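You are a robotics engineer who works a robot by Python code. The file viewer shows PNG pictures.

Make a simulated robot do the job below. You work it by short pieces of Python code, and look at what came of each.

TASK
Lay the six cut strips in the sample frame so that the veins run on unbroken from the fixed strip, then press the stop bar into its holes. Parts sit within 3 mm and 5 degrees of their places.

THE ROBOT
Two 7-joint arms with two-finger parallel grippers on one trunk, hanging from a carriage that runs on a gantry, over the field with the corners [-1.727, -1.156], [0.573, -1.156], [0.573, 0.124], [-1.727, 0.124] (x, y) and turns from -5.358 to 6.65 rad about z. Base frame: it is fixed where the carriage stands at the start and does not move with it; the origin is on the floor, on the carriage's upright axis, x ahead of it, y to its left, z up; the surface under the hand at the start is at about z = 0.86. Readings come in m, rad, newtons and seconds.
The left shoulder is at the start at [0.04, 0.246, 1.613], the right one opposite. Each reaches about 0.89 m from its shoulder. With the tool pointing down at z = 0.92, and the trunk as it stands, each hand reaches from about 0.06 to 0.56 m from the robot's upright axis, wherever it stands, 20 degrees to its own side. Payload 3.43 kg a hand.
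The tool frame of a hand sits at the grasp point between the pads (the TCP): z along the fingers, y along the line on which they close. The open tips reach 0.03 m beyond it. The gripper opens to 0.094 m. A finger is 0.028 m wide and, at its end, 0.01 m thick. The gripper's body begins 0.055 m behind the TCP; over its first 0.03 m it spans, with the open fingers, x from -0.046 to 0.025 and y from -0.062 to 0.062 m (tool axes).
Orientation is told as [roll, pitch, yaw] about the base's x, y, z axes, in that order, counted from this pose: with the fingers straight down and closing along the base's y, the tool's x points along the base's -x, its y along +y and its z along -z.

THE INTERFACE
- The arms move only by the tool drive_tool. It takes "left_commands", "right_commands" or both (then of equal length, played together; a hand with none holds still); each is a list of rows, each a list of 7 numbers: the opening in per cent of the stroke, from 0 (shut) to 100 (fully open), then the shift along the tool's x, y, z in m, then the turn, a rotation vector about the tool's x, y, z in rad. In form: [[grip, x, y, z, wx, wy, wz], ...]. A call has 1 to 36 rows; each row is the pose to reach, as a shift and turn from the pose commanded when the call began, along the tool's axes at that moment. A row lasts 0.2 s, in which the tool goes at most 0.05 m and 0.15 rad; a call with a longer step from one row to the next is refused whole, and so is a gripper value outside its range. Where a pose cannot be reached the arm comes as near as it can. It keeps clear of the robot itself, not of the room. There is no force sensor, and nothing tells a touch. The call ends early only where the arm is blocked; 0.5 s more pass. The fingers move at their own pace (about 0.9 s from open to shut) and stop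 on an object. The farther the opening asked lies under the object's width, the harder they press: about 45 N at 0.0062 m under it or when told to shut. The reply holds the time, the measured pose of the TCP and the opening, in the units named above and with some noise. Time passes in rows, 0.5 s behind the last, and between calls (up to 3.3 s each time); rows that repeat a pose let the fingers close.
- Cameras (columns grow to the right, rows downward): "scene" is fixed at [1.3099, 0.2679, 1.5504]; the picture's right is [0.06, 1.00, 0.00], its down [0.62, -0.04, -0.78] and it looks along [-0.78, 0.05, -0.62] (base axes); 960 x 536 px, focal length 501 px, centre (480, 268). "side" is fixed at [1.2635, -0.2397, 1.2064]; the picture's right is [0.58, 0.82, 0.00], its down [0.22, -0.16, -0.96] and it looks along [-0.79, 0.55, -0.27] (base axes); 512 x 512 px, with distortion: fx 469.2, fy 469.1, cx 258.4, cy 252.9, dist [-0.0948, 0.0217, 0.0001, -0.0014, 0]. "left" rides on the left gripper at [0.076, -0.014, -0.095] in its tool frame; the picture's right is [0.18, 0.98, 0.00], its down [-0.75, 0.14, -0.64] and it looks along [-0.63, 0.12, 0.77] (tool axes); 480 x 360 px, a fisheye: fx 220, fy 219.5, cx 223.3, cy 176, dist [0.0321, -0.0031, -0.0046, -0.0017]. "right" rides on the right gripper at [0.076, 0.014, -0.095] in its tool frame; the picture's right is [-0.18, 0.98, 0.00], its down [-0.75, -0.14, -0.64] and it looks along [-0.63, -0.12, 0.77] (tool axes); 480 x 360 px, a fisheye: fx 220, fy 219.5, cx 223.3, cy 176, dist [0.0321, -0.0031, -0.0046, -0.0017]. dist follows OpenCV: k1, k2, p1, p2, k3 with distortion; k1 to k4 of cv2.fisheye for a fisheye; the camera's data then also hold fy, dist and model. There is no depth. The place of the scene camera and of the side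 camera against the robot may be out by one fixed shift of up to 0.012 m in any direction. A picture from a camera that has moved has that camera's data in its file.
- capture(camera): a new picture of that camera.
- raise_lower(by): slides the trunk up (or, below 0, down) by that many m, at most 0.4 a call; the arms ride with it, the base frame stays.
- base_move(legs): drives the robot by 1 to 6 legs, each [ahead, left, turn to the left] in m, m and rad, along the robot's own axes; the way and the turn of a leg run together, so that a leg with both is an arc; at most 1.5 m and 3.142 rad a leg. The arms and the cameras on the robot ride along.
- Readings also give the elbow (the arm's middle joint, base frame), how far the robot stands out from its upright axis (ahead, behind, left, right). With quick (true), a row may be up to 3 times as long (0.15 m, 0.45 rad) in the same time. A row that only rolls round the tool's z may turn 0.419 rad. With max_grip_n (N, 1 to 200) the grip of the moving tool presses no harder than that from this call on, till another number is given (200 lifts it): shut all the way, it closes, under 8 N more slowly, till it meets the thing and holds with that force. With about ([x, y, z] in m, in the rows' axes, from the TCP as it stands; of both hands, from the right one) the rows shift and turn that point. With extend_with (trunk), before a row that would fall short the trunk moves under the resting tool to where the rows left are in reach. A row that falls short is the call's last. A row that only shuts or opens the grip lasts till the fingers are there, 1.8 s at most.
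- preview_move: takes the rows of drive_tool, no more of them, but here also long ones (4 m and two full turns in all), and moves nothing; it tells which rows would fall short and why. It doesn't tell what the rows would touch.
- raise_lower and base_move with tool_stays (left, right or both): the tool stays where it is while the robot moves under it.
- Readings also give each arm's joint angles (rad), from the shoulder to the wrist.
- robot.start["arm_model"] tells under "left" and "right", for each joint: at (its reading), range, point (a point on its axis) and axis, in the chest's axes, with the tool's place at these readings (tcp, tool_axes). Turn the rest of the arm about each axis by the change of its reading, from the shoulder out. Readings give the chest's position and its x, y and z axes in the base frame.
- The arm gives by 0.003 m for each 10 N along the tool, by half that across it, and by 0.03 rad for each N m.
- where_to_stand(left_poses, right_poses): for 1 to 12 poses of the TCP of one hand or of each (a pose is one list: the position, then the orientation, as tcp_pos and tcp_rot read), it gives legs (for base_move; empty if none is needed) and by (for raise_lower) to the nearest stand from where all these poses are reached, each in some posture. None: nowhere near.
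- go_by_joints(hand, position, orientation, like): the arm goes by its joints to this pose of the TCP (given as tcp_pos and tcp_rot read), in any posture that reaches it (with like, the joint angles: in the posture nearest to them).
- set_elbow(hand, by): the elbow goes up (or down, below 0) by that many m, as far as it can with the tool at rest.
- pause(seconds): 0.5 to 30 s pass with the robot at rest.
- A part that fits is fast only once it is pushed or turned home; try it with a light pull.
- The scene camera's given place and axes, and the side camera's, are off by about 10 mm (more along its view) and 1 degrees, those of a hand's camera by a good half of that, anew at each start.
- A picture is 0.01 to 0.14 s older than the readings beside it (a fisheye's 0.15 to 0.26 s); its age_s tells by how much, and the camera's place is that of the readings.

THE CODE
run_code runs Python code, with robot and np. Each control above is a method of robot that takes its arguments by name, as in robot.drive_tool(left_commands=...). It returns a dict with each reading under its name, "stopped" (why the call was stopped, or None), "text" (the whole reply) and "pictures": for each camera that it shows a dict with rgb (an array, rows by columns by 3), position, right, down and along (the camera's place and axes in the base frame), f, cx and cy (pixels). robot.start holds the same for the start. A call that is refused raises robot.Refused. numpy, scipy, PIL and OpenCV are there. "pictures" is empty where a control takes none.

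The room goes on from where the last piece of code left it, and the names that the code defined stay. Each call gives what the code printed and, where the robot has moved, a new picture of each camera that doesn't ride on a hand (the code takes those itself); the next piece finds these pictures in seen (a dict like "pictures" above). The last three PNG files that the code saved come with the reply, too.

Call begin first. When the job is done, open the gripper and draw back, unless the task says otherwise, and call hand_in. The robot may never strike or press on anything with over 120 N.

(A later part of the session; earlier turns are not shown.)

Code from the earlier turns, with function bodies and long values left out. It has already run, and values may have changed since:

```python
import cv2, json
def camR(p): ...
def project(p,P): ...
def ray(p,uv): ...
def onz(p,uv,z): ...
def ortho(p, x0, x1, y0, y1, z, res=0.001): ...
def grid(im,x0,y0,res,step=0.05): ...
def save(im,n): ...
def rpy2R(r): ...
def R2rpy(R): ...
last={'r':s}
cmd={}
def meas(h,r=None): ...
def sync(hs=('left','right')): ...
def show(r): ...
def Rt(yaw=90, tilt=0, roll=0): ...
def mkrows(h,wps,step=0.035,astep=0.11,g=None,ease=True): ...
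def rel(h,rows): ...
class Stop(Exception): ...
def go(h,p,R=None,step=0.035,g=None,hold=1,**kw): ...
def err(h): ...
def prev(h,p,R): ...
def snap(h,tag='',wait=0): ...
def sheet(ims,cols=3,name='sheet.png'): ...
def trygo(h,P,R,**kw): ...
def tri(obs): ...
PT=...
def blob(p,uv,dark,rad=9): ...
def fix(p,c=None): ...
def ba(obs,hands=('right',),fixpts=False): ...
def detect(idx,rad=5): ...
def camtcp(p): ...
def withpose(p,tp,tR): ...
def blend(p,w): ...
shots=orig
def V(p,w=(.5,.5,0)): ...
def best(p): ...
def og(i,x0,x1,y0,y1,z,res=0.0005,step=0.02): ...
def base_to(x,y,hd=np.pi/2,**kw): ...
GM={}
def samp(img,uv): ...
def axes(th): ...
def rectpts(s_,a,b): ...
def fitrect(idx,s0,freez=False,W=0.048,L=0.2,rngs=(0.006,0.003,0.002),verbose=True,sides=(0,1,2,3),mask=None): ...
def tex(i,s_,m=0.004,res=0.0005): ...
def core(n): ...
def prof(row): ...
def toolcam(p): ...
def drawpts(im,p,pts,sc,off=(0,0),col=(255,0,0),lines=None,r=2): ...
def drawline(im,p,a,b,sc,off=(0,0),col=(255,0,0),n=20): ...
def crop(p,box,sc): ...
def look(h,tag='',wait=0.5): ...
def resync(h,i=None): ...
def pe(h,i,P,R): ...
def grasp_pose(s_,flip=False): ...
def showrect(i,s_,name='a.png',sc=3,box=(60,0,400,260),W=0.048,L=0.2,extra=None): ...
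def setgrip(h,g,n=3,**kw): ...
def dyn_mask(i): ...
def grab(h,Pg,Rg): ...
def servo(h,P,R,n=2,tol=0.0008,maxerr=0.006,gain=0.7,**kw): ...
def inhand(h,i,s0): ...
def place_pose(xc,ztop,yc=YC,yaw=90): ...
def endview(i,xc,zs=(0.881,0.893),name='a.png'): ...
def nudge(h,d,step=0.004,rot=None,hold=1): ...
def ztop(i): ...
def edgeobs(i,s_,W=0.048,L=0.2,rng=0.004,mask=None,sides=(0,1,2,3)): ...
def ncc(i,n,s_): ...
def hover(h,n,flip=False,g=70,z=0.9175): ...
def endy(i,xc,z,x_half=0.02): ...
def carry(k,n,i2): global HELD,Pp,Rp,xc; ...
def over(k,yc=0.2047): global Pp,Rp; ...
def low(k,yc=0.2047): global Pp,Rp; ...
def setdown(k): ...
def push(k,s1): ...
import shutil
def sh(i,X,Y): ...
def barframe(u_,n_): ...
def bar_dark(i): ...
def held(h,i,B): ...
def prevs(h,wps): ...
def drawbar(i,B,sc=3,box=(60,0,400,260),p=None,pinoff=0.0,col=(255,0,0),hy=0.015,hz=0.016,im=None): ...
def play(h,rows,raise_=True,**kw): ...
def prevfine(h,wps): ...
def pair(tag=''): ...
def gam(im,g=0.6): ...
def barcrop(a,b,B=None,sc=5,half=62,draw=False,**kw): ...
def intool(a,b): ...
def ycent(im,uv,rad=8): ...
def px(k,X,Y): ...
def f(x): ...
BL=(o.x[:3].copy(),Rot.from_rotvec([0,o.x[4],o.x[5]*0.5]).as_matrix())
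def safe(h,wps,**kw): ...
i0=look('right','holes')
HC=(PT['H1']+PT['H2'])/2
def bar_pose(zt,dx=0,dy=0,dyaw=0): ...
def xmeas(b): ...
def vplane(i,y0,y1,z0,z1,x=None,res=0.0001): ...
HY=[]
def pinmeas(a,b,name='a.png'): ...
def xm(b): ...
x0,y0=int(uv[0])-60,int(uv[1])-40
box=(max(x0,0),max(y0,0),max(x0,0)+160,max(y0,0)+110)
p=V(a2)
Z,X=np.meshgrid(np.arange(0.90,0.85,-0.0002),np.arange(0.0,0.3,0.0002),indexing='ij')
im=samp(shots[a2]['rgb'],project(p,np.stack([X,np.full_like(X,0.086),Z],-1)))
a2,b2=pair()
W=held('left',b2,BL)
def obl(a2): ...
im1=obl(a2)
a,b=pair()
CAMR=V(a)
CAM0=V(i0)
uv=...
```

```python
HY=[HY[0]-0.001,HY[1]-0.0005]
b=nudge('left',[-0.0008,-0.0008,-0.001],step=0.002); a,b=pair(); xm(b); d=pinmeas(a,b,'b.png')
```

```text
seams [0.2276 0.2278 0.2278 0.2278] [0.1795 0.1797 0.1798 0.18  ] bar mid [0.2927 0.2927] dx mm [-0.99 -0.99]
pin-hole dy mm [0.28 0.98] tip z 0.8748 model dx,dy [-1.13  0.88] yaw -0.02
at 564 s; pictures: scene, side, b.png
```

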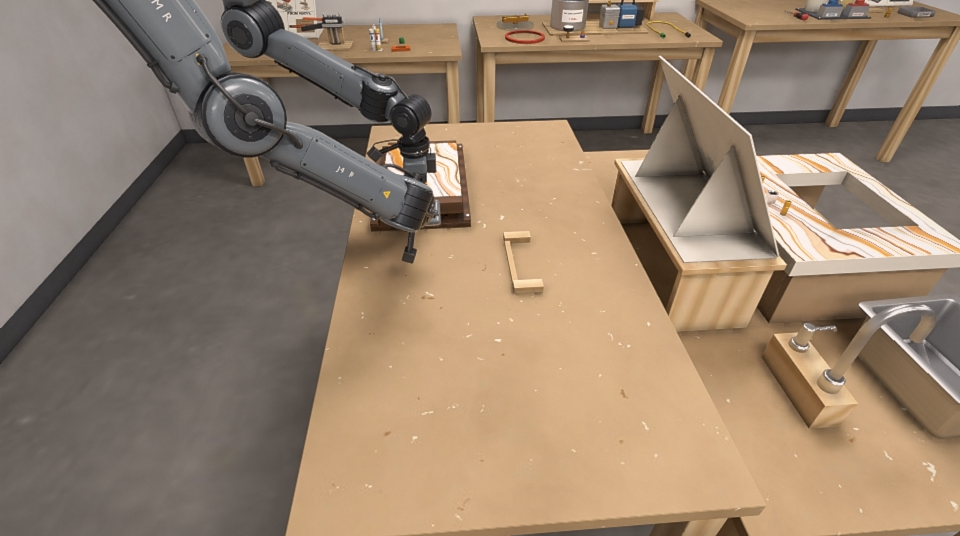

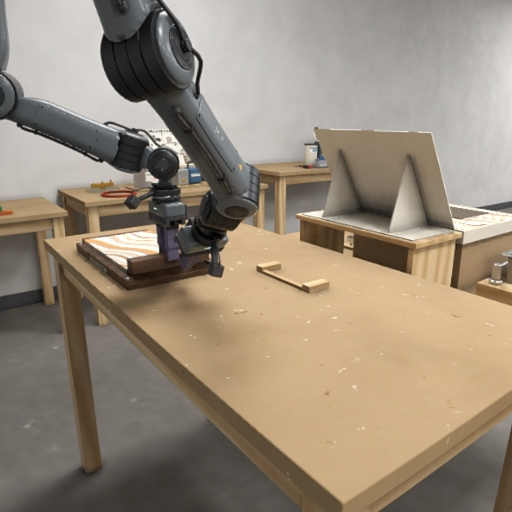

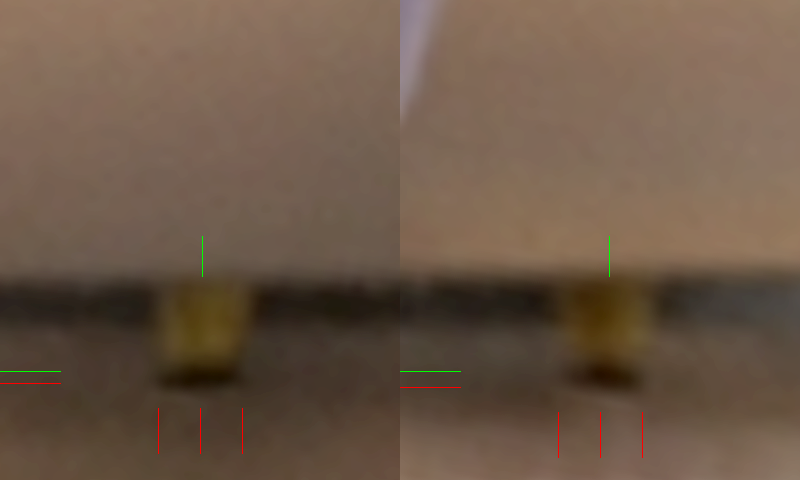

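```python
def st():
    a,b=pair(); xm(b); d=pinmeas(a,b,'b.png'); print('cmd',np.round(cmd['left'][0],4),'err',pe('left',b,*cmd['left']),last['r']['left_width']); return a,b
nudge('left',[0.0004,-0.0004,-0.002],step=0.001); a,b=st(); shutil.copy('b.png','a.png')
nudge('left',[0,0,-0.003],step=0.001); a,b=st()
```

```text
seams [0.2262 0.2264 0.2264 0.2264] [0.1776 0.1778 0.1779 0.1782] bar mid [0.2921 0.2922] dx mm [-0.22 -0.12]
pin-hole dy mm [0.22 0.84] tip z 0.8752 model dx,dy [-1.76 -0.1 ] yaw -0.06
cmd [0.2927 0.2029 0.935 ] err (array([-0.6, -0.3,  1.8]), array([ 0.36,  0.2 , -0.06])) 0.0294
seams [0.2266 0.2267 0.2267 0.2267] [0.1781 0.1783 0.1784 0.1785] bar mid [0.2927 0.2926] dx mm [ 0.07 -0.03]
pin-hole dy mm [-0.76  0.5 ] tip z 0.8723 model dx,dy [-1.18 -0.96] yaw 0.07
cmd [0.2927 0.2029 0.932 ] err (array([-0.2, -1.2,  1.8]), array([ 0.35, -0.07,  0.07])) 0.0294
at 568 s; pictures: scene, side, a.png, b.png
```

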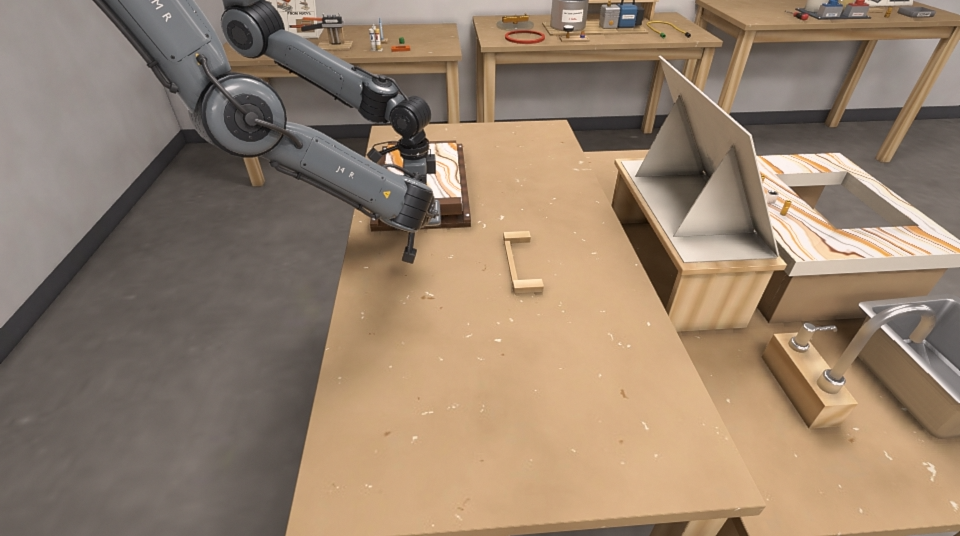

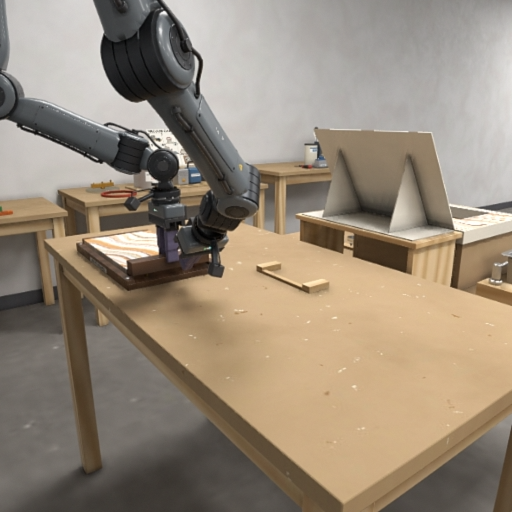

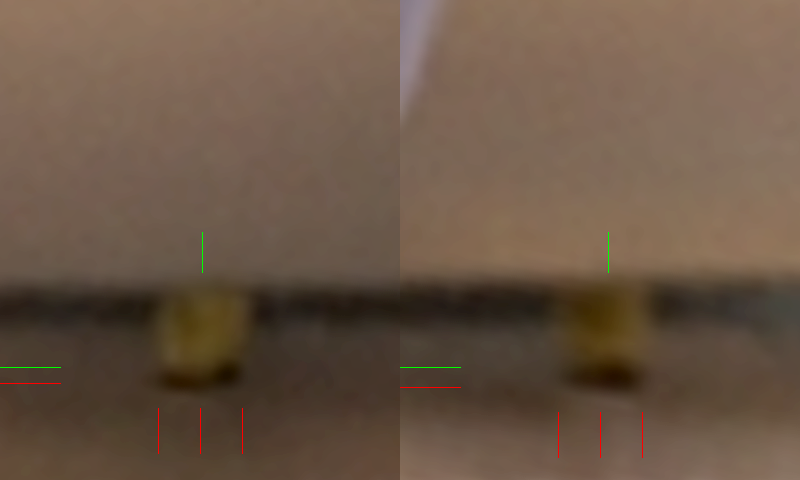

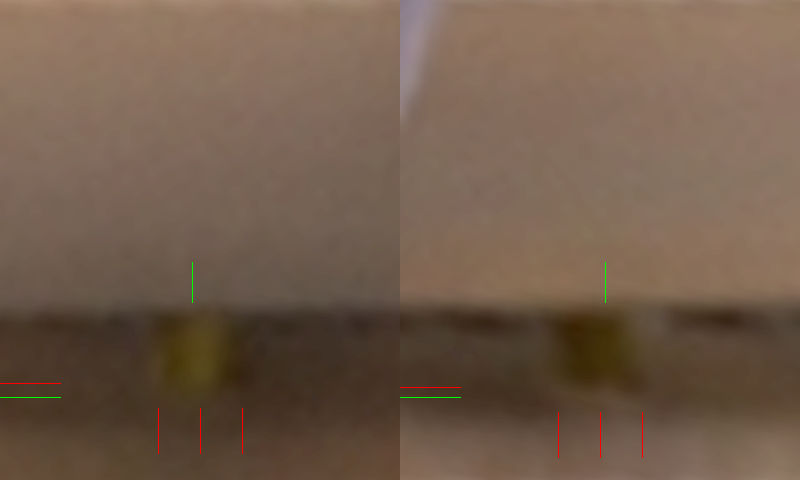

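```python
def baredge(a):
    # height of the bar's top front edge and its lower front edge, from the watching camera
    res=[]
    for y0,y1 in((0.112,0.135),(0.272,0.295)):
        o_=vplane(a,y0,y1,0.865,0.93,x=HC[0]+0.015).astype(float).mean(-1).mean(1); g=np.gradient(cv2.GaussianBlur(o_[None],(0,0),3)[0]); z=0.93-1e-4*np.arange(len(g))
        m=(z<0.892)&(z>0.871); res.append(z[m][g[m].argmin()])
    return np.round(res,4)
def st2():
    a,b=pair(); W=held('left',b,BL); e=pe('left',b,*cmd['left']); print('cmd z %.4f'%cmd['left'][0][2],'bar bottom (model) %.4f'%(W[0][2]-0.016),'seen',baredge(a),'err',e,last['r']['left_width']); return a,b,e
print(baredge(a)); ims=[]
for k in range(3):
    nudge('left',[0,0,-0.003],step=0.001); a,b,e=st2(); ims.append(gam(vplane(a,0.085,0.325,0.86,0.925,x=HC[0]+0.015,res=0.0002),0.7))
    if e[0][2]>6: break
sheet(ims,cols=1,name='a.png')
```

```text
[0.8848 0.8857]
cmd z 0.9290 bar bottom (model) 0.8813 seen [0.8825 0.8836] err (array([ 0.6, -0. ,  2.4]), array([0.37, 0.07, 0.09])) 0.0294
cmd z 0.9260 bar bottom (model) 0.8794 seen [0.8806 0.8811] err (array([ 0.4, -0.9,  3.5]), array([0.17, 0.16, 0.03])) 0.0294
cmd z 0.9230 bar bottom (model) 0.8758 seen [0.8785 0.8794] err (array([-0.1, -0.3,  3. ]), array([0.35, 0.14, 0.05])) 0.0294
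at 574 s; pictures: scene, side, a.png
```

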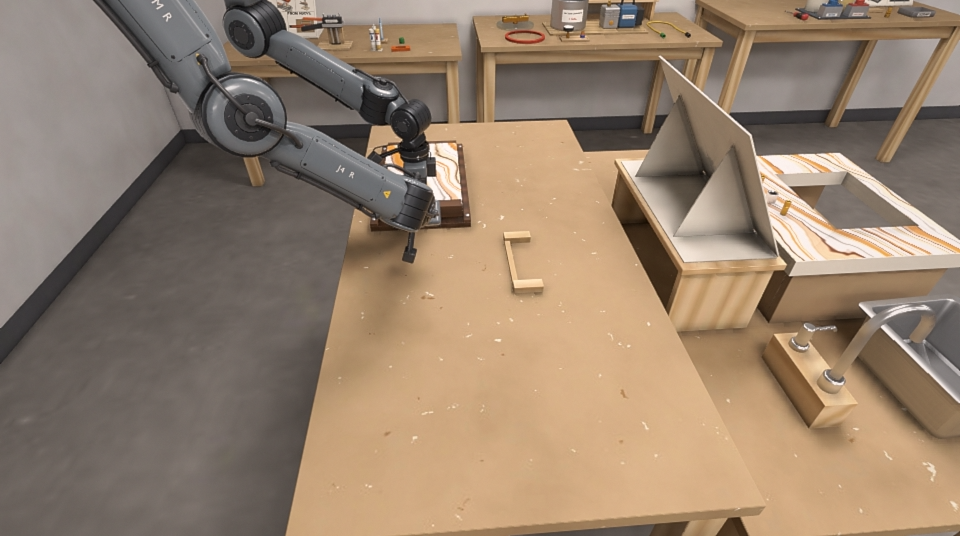

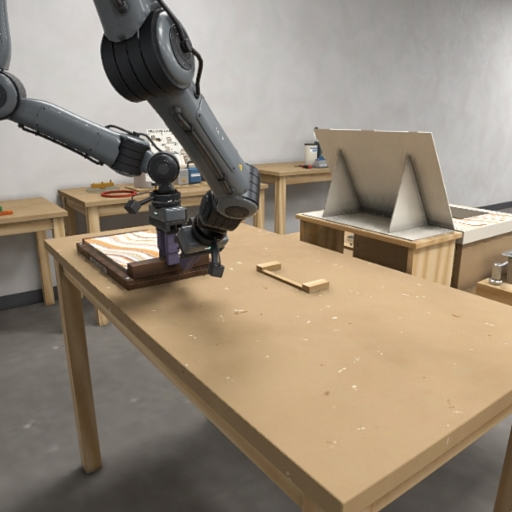

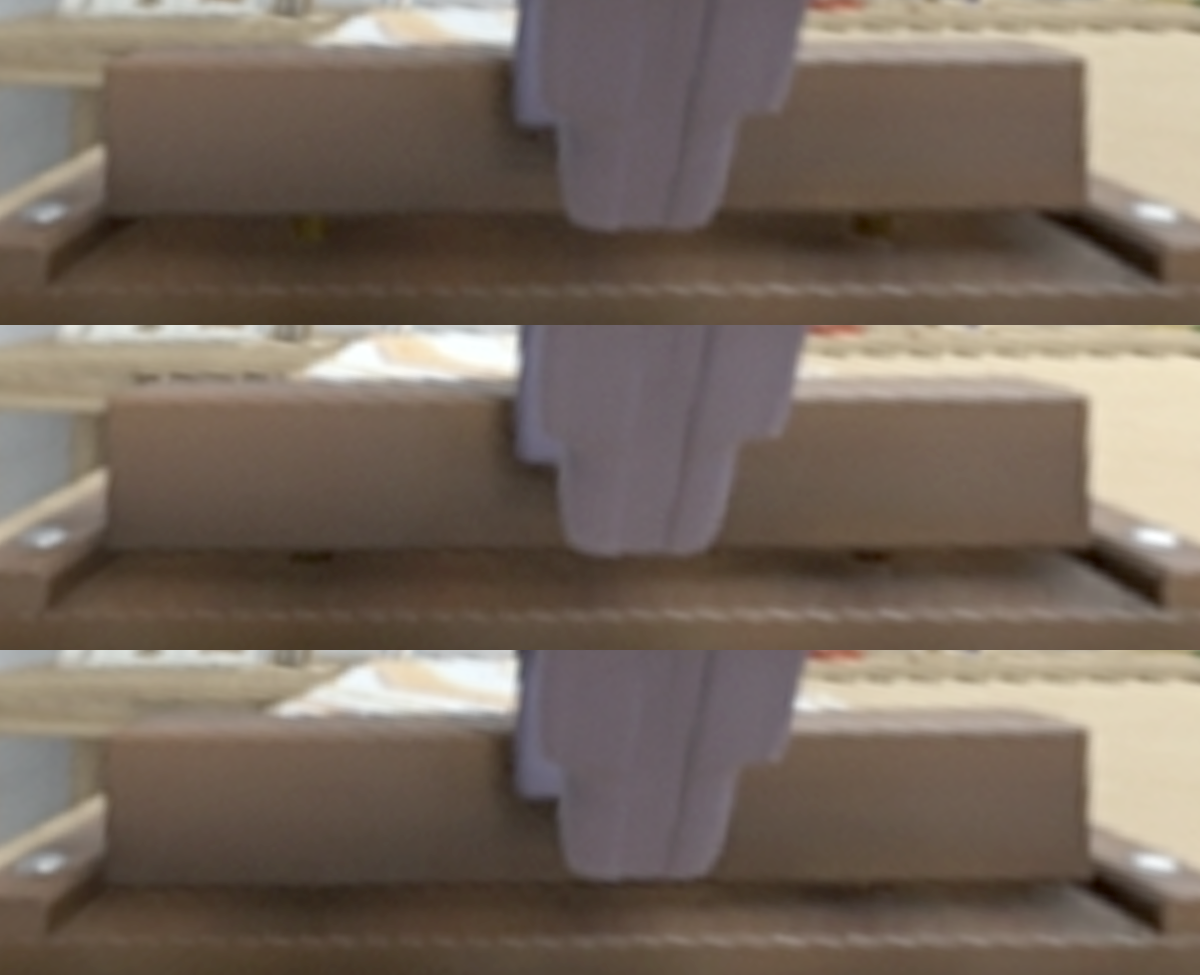

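```python
nudge('left',[0,0,0.002],step=0.002)
setgrip('left',46,n=3); print(last['r']['left_width'])
p,R=cmd['left']; go('left',p+[0,0,0.035],R,step=0.01)
a=look('right'); ims=[gam(vplane(a,0.085,0.325,0.86,0.925,x=HC[0]+0.015,res=0.0002),0.7)]; print('free',baredge(a))
Pq=np.array([HC[0],HC[1],0.955]); go('left',Pq,Rt(90),g=0,hold=4); il=servo('left',Pq,Rt(90),n=2); print(last['r']['left_width'])
def bartop(a):
    res=[]
    for y0,y1 in((0.112,0.135),(0.272,0.295)):
        o_=vplane(a,y0,y1,0.865,0.93,x=HC[0]+0.015).astype(float).mean(-1).mean(1); g=np.gradient(cv2.GaussianBlur(o_[None],(0,0),3)[0]); z=0.93-1e-4*np.arange(len(g))
        m=(z<0.911)&(z>0.898); res.append(z[m][g[m].argmin()])
    return np.round(res,4)
def st3():
    a=look('right'); b=look('left',wait=0); e=pe('left',b,*cmd['left']); print('cmd z %.4f'%cmd['left'][0][2],'tip z %.4f'%(best(shots[b])[0][2]-0.03),'bottom',baredge(a),'top',bartop(a),'err',e)
    ims.append(gam(vplane(a,0.085,0.325,0.86,0.925,x=HC[0]+0.015,res=0.0002),0.7)); return e
for z in (0.939,0.935,0.931,0.928):
    go('left',[Pq[0],Pq[1],z],Rt(90),step=0.002); e=st3()
sheet(ims,cols=1,name='a.png')
```

```text
0.0429
free [0.8781 0.8788]
servo 2 (array([0. , 0.3, 0.1]), array([-0.14,  0.09,  0.07]))
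0.0001
cmd z 0.9390 tip z 0.9088 bottom [0.8782 0.8789] top [0.9075 0.9082] err (array([ 0.2, -1.1, -0.2]), array([-0.14, -0.03,  0.05]))
cmd z 0.9350 tip z 0.9083 bottom [0.878  0.8775] top [0.9073 0.9065] err (array([-0.4, -0.1,  3.3]), array([-0.12,  0.12,  0.15]))
cmd z 0.9310 tip z 0.9062 bottom [0.8767 0.8766] top [0.9055 0.9052] err (array([ 0.2, -0.8,  5.2]), array([-0.13,  0.05,  0.08]))
cmd z 0.9280 tip z 0.9062 bottom [0.8767 0.8765] top [0.9052 0.9051] err (array([ 0.2, -0.9,  8.2]), array([-0.14,  0.04,  0.08]))
at 589 s; pictures: scene, side, a.png
```

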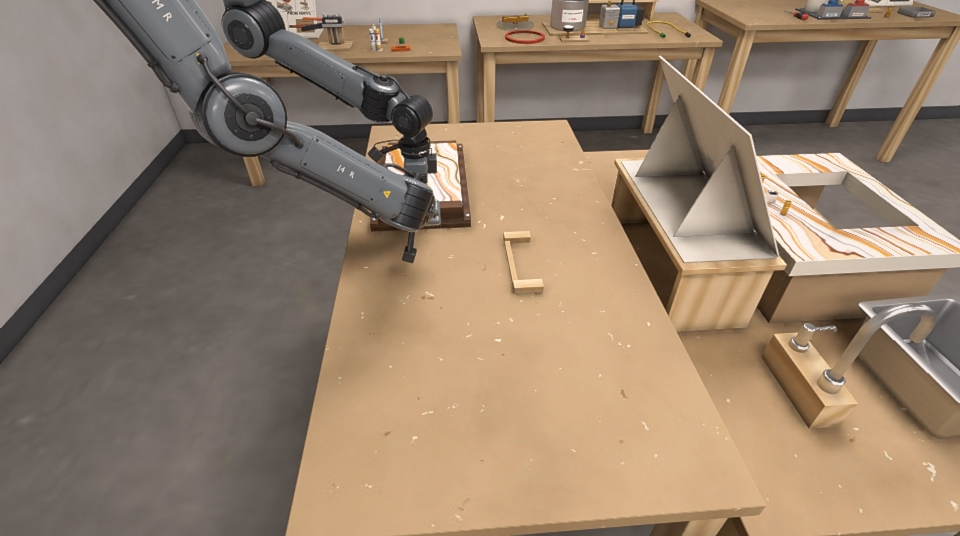

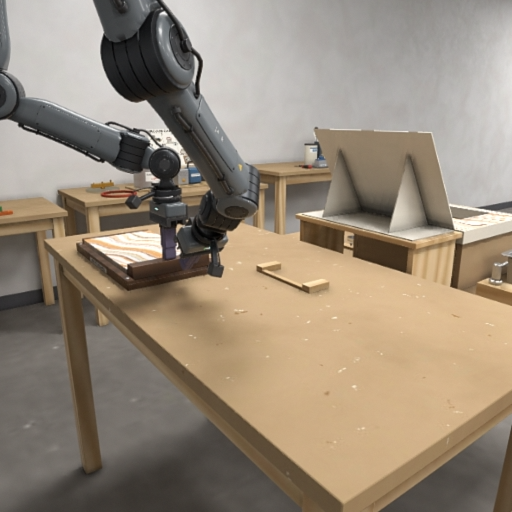

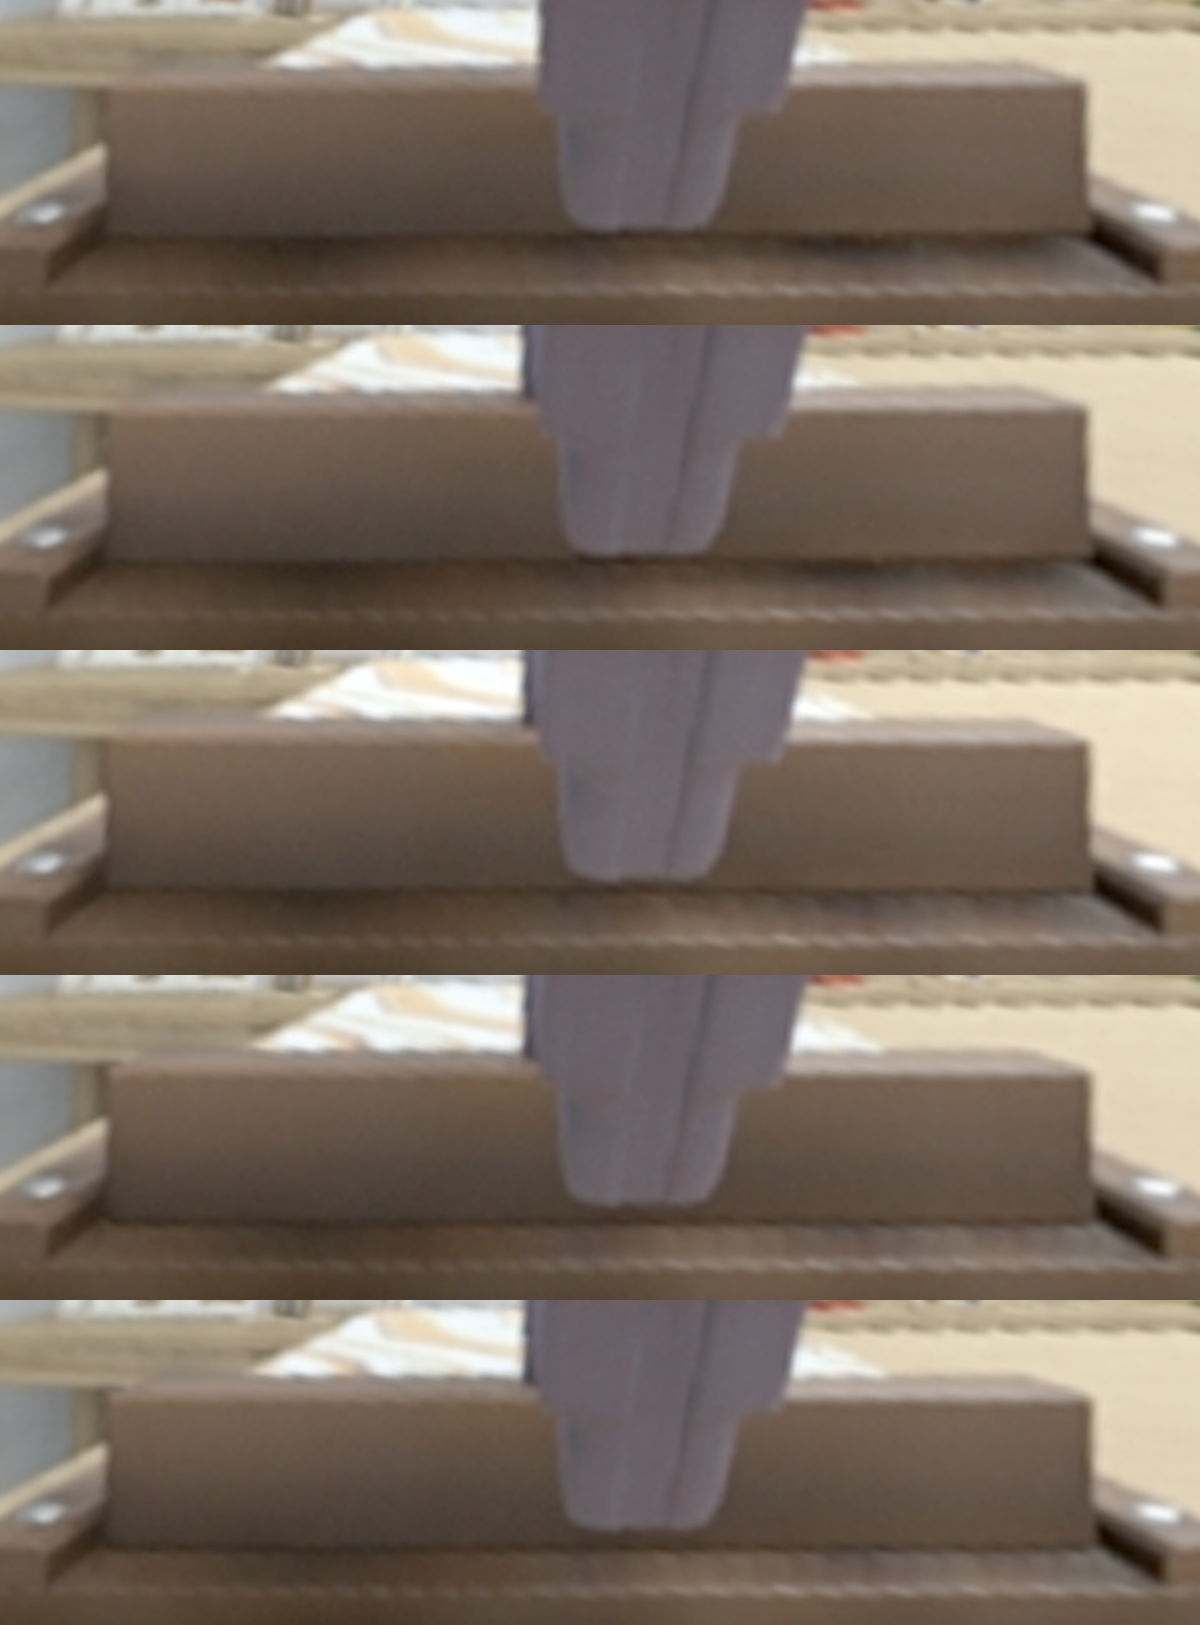

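```python
ims=[ims[-1]]
for z in (0.925,0.9225):
    go('left',[Pq[0],Pq[1],z],Rt(90),step=0.0015); e=st3()
go('left',[Pq[0],Pq[1],0.95],Rt(90),step=0.005)
for y in (PT['H1'][1]+0.004,PT['H2'][1]-0.004):
    il=servo('left',[Pq[0],y,0.948],Rt(90),n=1,step=0.02)
    go('left',[Pq[0],y,0.934],Rt(90),step=0.003,hold=0); go('left',[Pq[0],y,0.925],Rt(90),step=0.0015); e=st3()
    go('left',[Pq[0],y,0.95],Rt(90),step=0.005)
e=st3()
sheet([ims[0]]+ims[2:],cols=1,name='a.png')
```

```text
cmd z 0.9250 tip z 0.9062 bottom [0.8765 0.8764] top [0.9054 0.9051] err (array([ 0.2, -0.8, 11.2]), array([-0.15,  0.05,  0.08]))
cmd z 0.9225 tip z 0.9062 bottom [0.8763 0.8763] top [0.9052 0.9049] err (array([ 0.2, -0.8, 13.7]), array([-0.14,  0.05,  0.08]))
servo 1 (array([ 0.3, -0.8,  0.2]), array([-0.08,  0.07,  0.12]))
cmd z 0.9250 tip z 0.9056 bottom [0.8766 0.8766] top [0.9105 0.9052] err (array([ 1.7,  0.9, 10.6]), array([-0.14, -0.  ,  0.14]))
servo 1 (array([-0.4,  0.8, -0.3]), array([-0.08,  0.03,  0.11]))
cmd z 0.9250 tip z 0.9069 bottom [0.8769 0.8767] top [0.9057 0.9052] err (array([ 0.9,  0.8, 11.9]), array([-0.1 , -0.09, -0.  ]))
cmd z 0.9500 tip z 0.9207 bottom [0.8765 0.8764] top [0.9054 0.9049] err (array([-0.9, -0.1,  0.7]), array([-0.02,  0.03,  0.08]))
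at 609 s; pictures: scene, side, a.png
```

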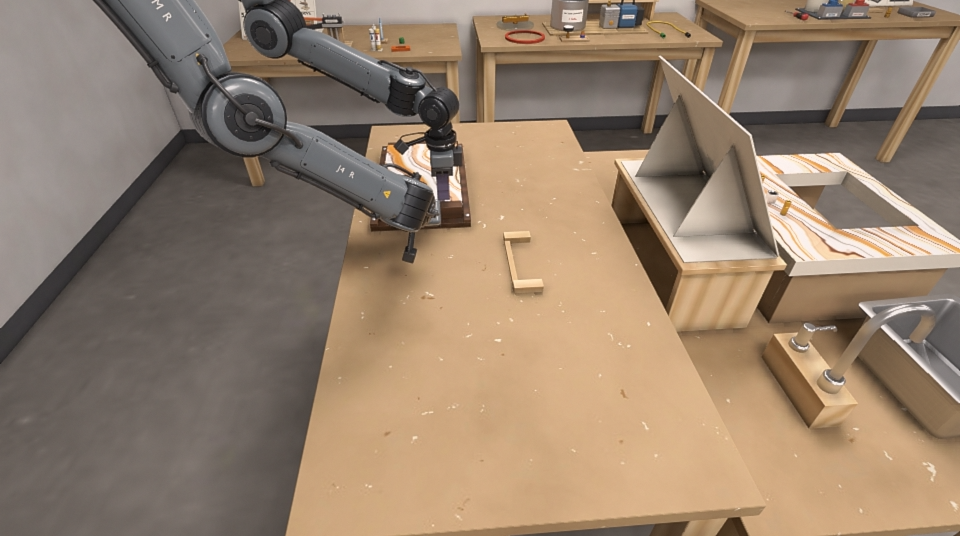

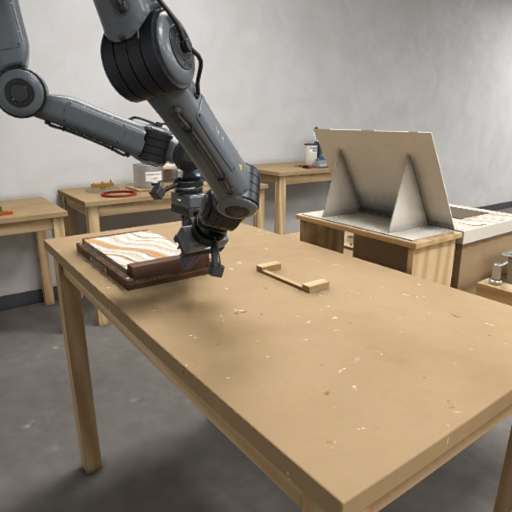

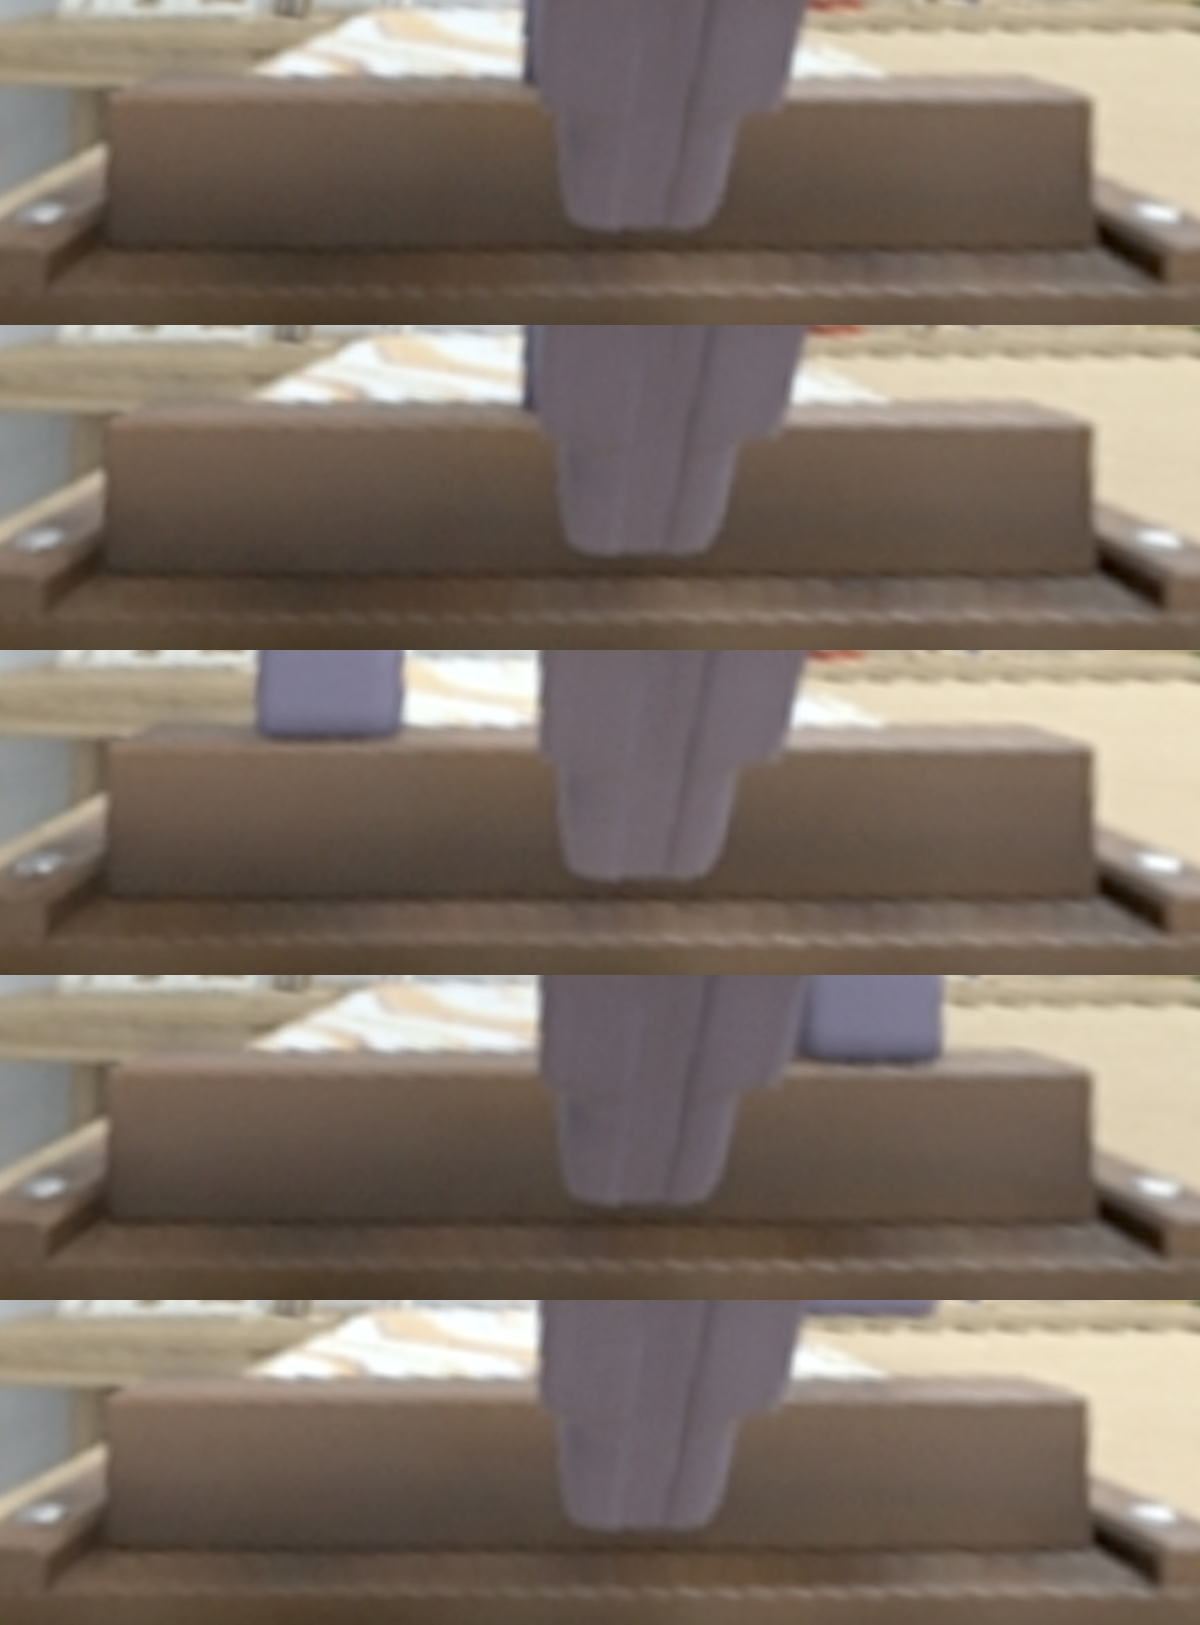

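```python
ims=[ims[-1]]
go('left',[Pq[0],Pq[1],0.955],Rt(90),g=46,hold=3)
il=servo('left',[Pq[0],Pq[1],0.945],Rt(90),n=1); il=servo('left',[Pq[0],Pq[1],0.9275],Rt(90),n=1,step=0.005,maxerr=0.004)
setgrip('left',0,n=8,max_grip_n=15); print(last['r']['left_width']); e0=st3()
nudge('left',[0,0,0.002],step=0.0007); e1=st3()
nudge('left',[0,0,-0.002],step=0.001)
setgrip('left',46,n=4); p,R=cmd['left']; go('left',p+[0,0,0.03],R,step=0.01); e=st3()
sheet(ims,cols=1,name='a.png')
```

```text
servo 1 (array([0.2, 0.2, 0. ]), array([ 0.  , -0.04,  0.04]))
servo 1 (array([-0.2, -0.3,  0.2]), array([ 0.05, -0.02,  0.06]))
0.0299
cmd z 0.9275 tip z 0.8977 bottom [0.8767 0.8767] top [0.9053 0.9051] err (array([ 0. , -0.3,  0.2]), array([ 0.05, -0.02, -0.01]))
cmd z 0.9295 tip z 0.8977 bottom [0.8769 0.8768] top [0.9055 0.9053] err (array([-0. , -0.3, -1.8]), array([ 0.05, -0.03, -0.01]))
cmd z 0.9575 tip z 0.9266 bottom [0.8767 0.8766] top [0.9054 0.9051] err (array([ 0.5,  0. , -0.9]), array([-0.03, -0.04, -0.02]))
at 625 s; pictures: scene, side, a.png
```

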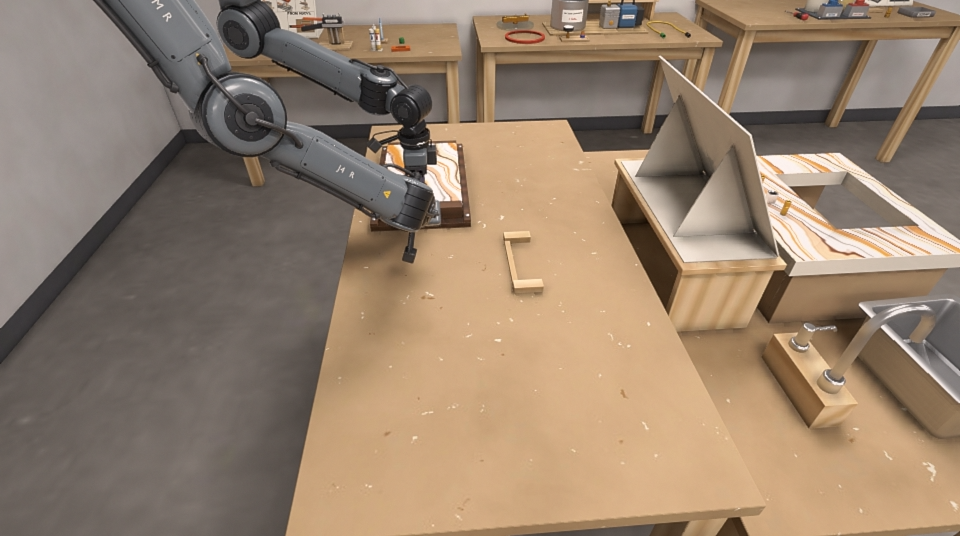

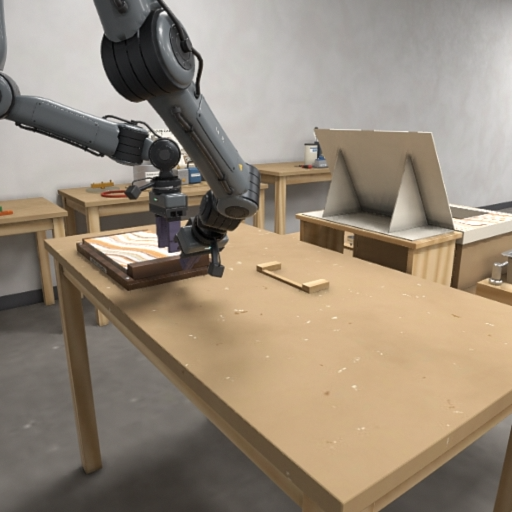

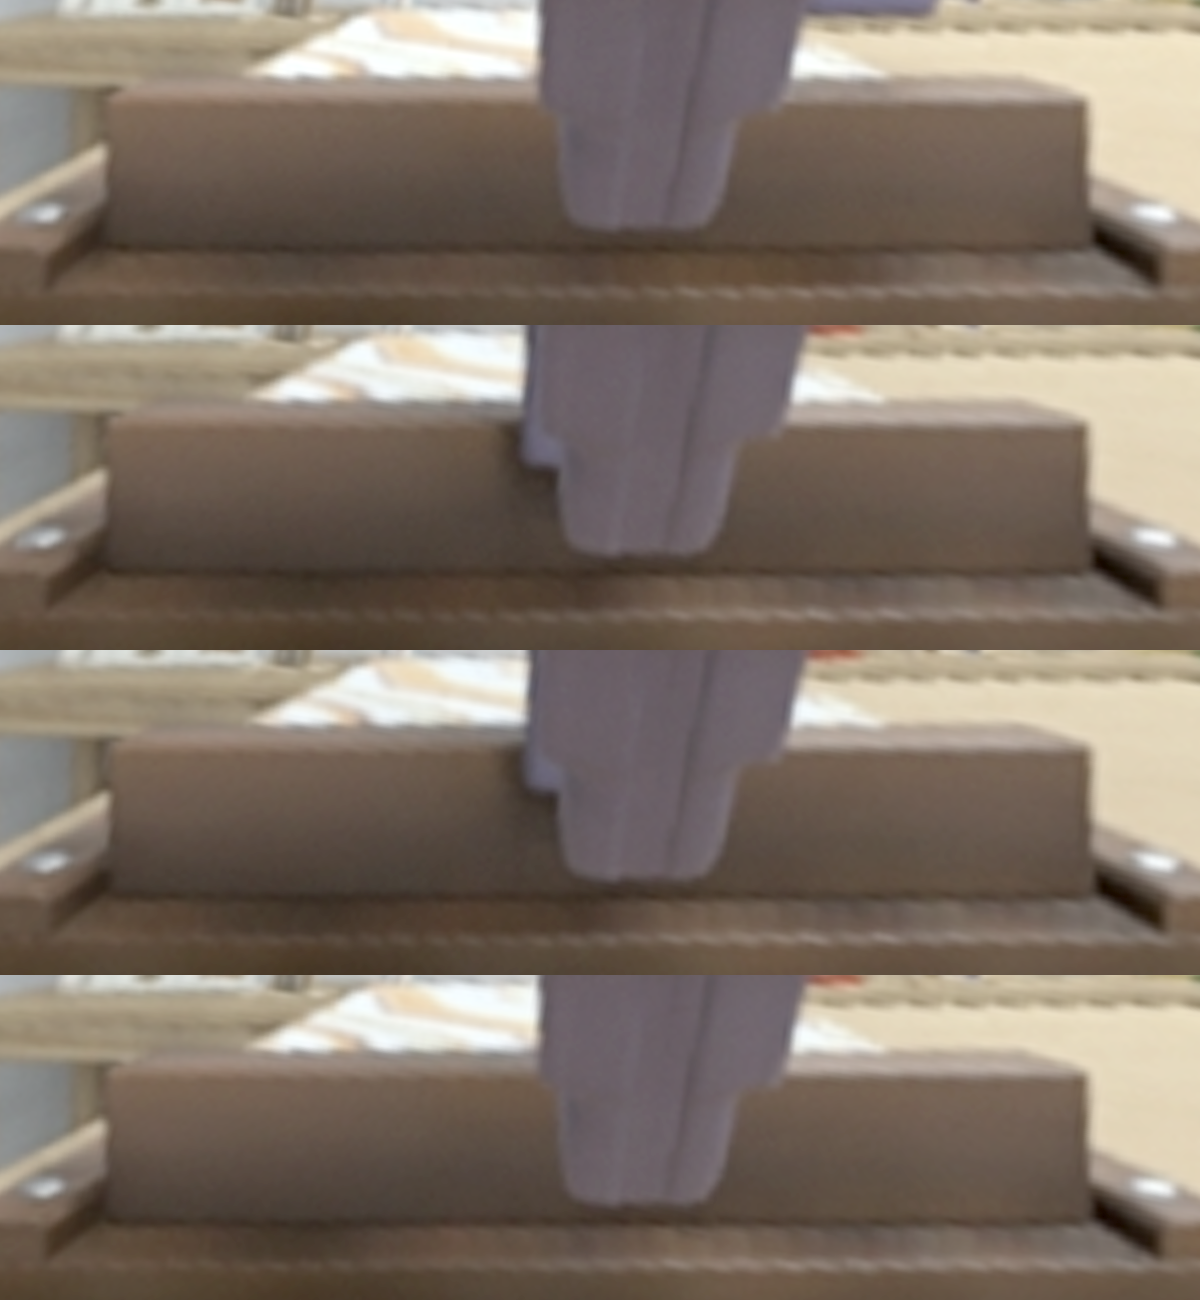

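```python
go('left',[Pq[0],Pq[1],0.955],Rt(90),g=0,hold=4,max_grip_n=200)
go('left',[Pq[0],Pq[1],0.938],Rt(90),step=0.004,hold=0); go('left',[Pq[0],Pq[1],0.926],Rt(90),step=0.002); e=st3()
go('left',[Pq[0],Pq[1],0.96],Rt(90),step=0.006,hold=0); go('left',[Pq[0],Pq[1],1.02],Rt(90),g=100)
safe('right',[([0.48,0.2,1.0],Rt(175,-30)),([0.64,0.2,1.04],Rt(120))]); go('right',[0.68,0.15,1.08],Rt(90),g=100,hold=4)
k7=len(shots)
for P_,R in [([0.25,0.21,1.03],Rt(90,8)),([0.14,0.21,1.03],Rt(90,8)),([0.03,0.2,1.03],Rt(90,8)),([0.05,0.2,1.03],Rt(180,5)),([0.16,0.2,1.03],Rt(180,5)),([0.24,0.22,1.03],Rt(230,15)),([0.12,0.23,1.05],Rt(260,18))]:
    t,_=prevfine('left',[(P_,R)])
    if 'every row' not in t: print('skip',P_,t[:100]); continue
    go('left',P_,R); look('left','final')
def mosaic(idx,x0,x1,y0,y1,z,res=0.0004,q=30):
    X,Y=np.meshgrid(np.arange(x0,x1,res),np.arange(y0,y1,res),indexing='ij'); st=[]
    for i in idx:
        uv=project(V(i),np.stack([X,Y,np.full_like(X,z)],-1)); im=samp(shots[i]['rgb'],uv).astype(np.float32)
        bad=(samp(GM[shots[i]['hand']].astype(np.float32),uv)>0.05)|(uv[...,1]<2)|(uv[...,1]>262)|(np.hypot(uv[...,0]-223,uv[...,1]-176)>215); im[bad]=np.nan; st.append(im)
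    return np.nan_to_num(np.nanpercentile(np.array(st),q,axis=0)).astype(np.uint8)
save(grid(mosaic(range(k7,len(shots)),-0.09,0.34,0.07,0.34,0.8928),-0.09,0.07,0.0004,0.02),'a.png')
sheet([crop(p,(0,0,480,260),1) for p in shots[k7:]],cols=3,name='b.png')
```

```text
cmd z 0.9260 tip z 0.9064 bottom [0.8766 0.8766] top [0.9054 0.9053] err (array([-1.2,  0.6, 10.4]), array([-0.1 ,  0.08,  0.03]))
14 every row is in reach
numpy/lib/_nanfunctions_impl.py:1617: RuntimeWarning: All-NaN slice encountered
  return fnb._ureduce(a,
at 654 s; pictures: scene, side, a.png, b.png
```

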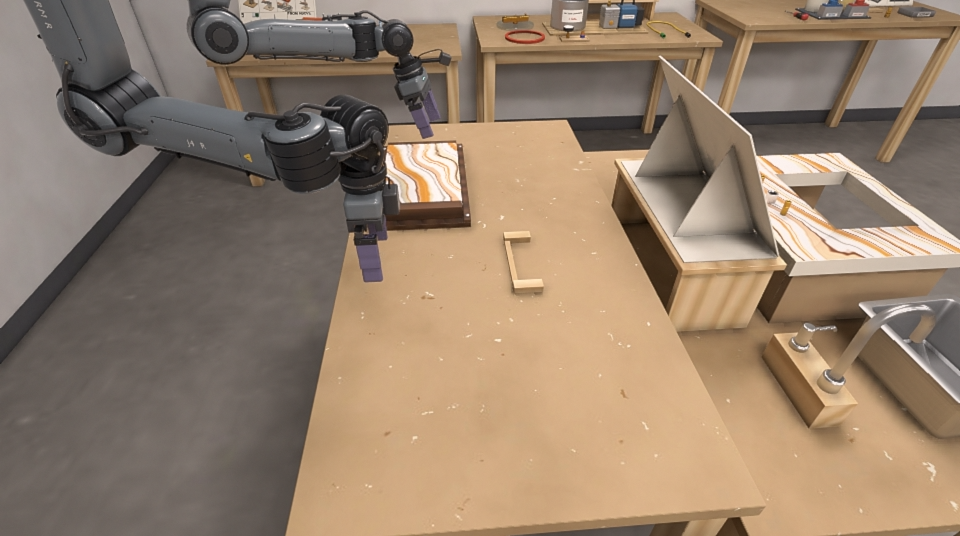

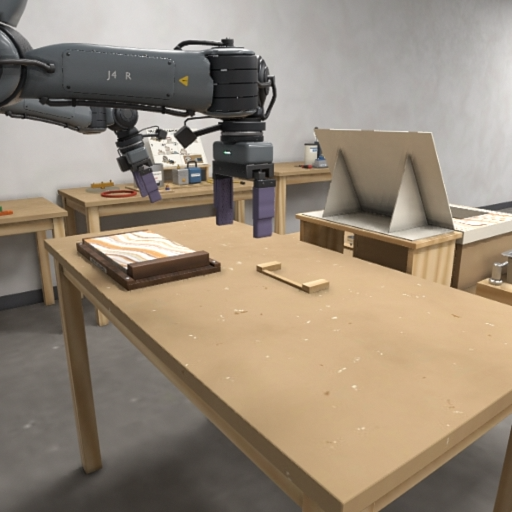

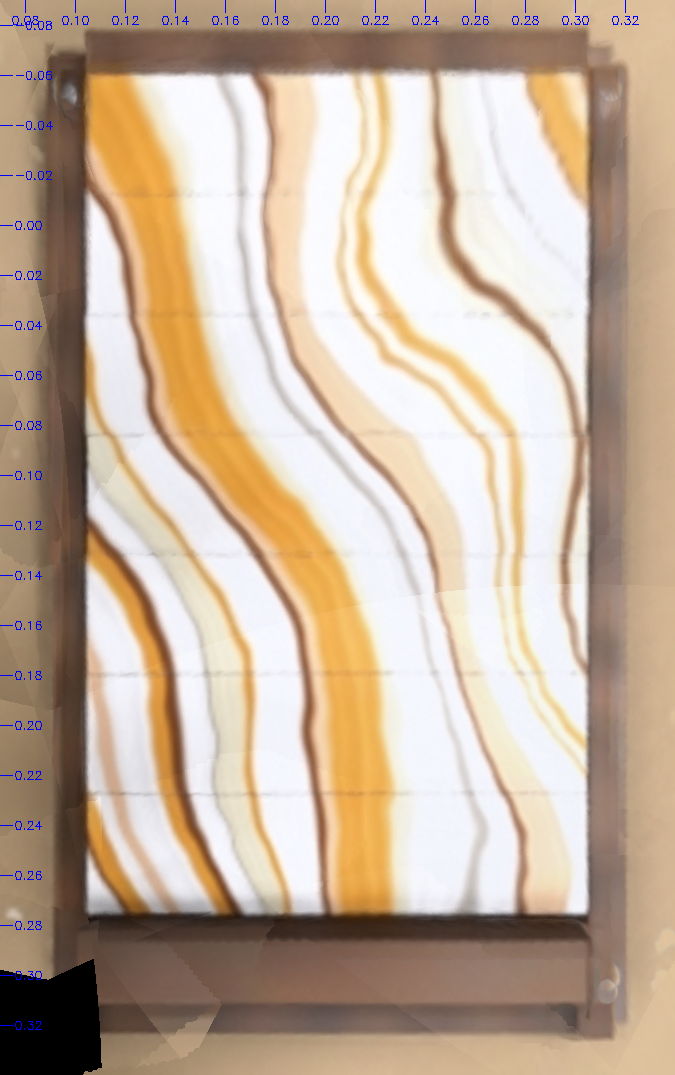

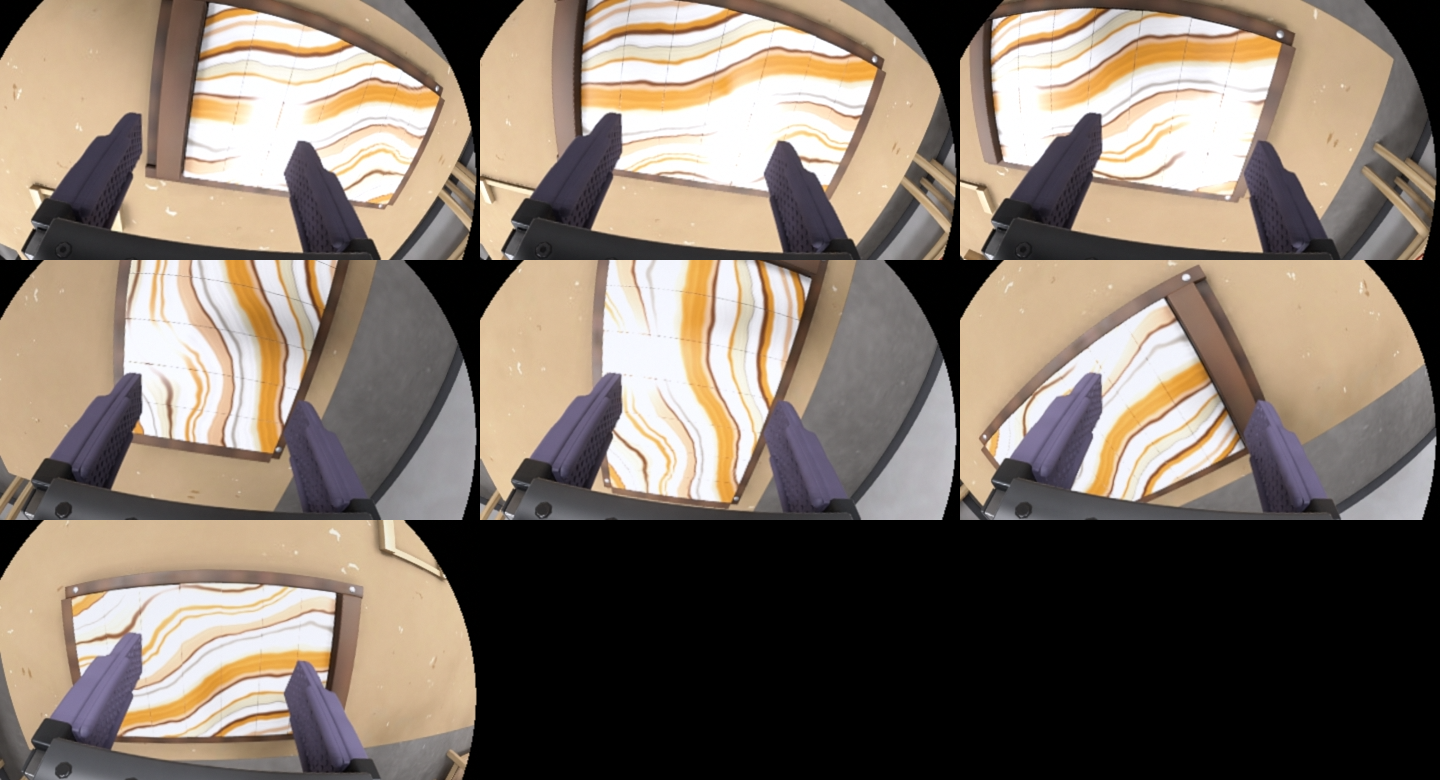

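```python
safe('left',[([0.15,0.2,1.09],Rt(180))]); safe('left',[([0.15,0.17,1.08],Rt(110))])
base_to(0.40,-0.45); show(last['r'])
r=robot.pause(seconds=2); last['r']=r
im=robot.capture(camera='scene')['pictures']['scene']['rgb']
save(cv2.resize(im[120:320,340:640],None,fx=4,fy=4,interpolation=cv2.INTER_CUBIC),'a.png')
```

```text
13 every row is in reach
12 every row is in reach
base [0.4027, -0.4446, 1.57] [0.4026, -0.451, 1.612]
t 663.2 stopped None | L [0.1098, -0.1322, 1.0809] [0.0, -0.002, 1.927] 0.0938 | R [0.6397, -0.1481, 1.0819] [0.004, 0.0, 1.575] 0.0941
at 665 s; pictures: scene, side, a.png
```

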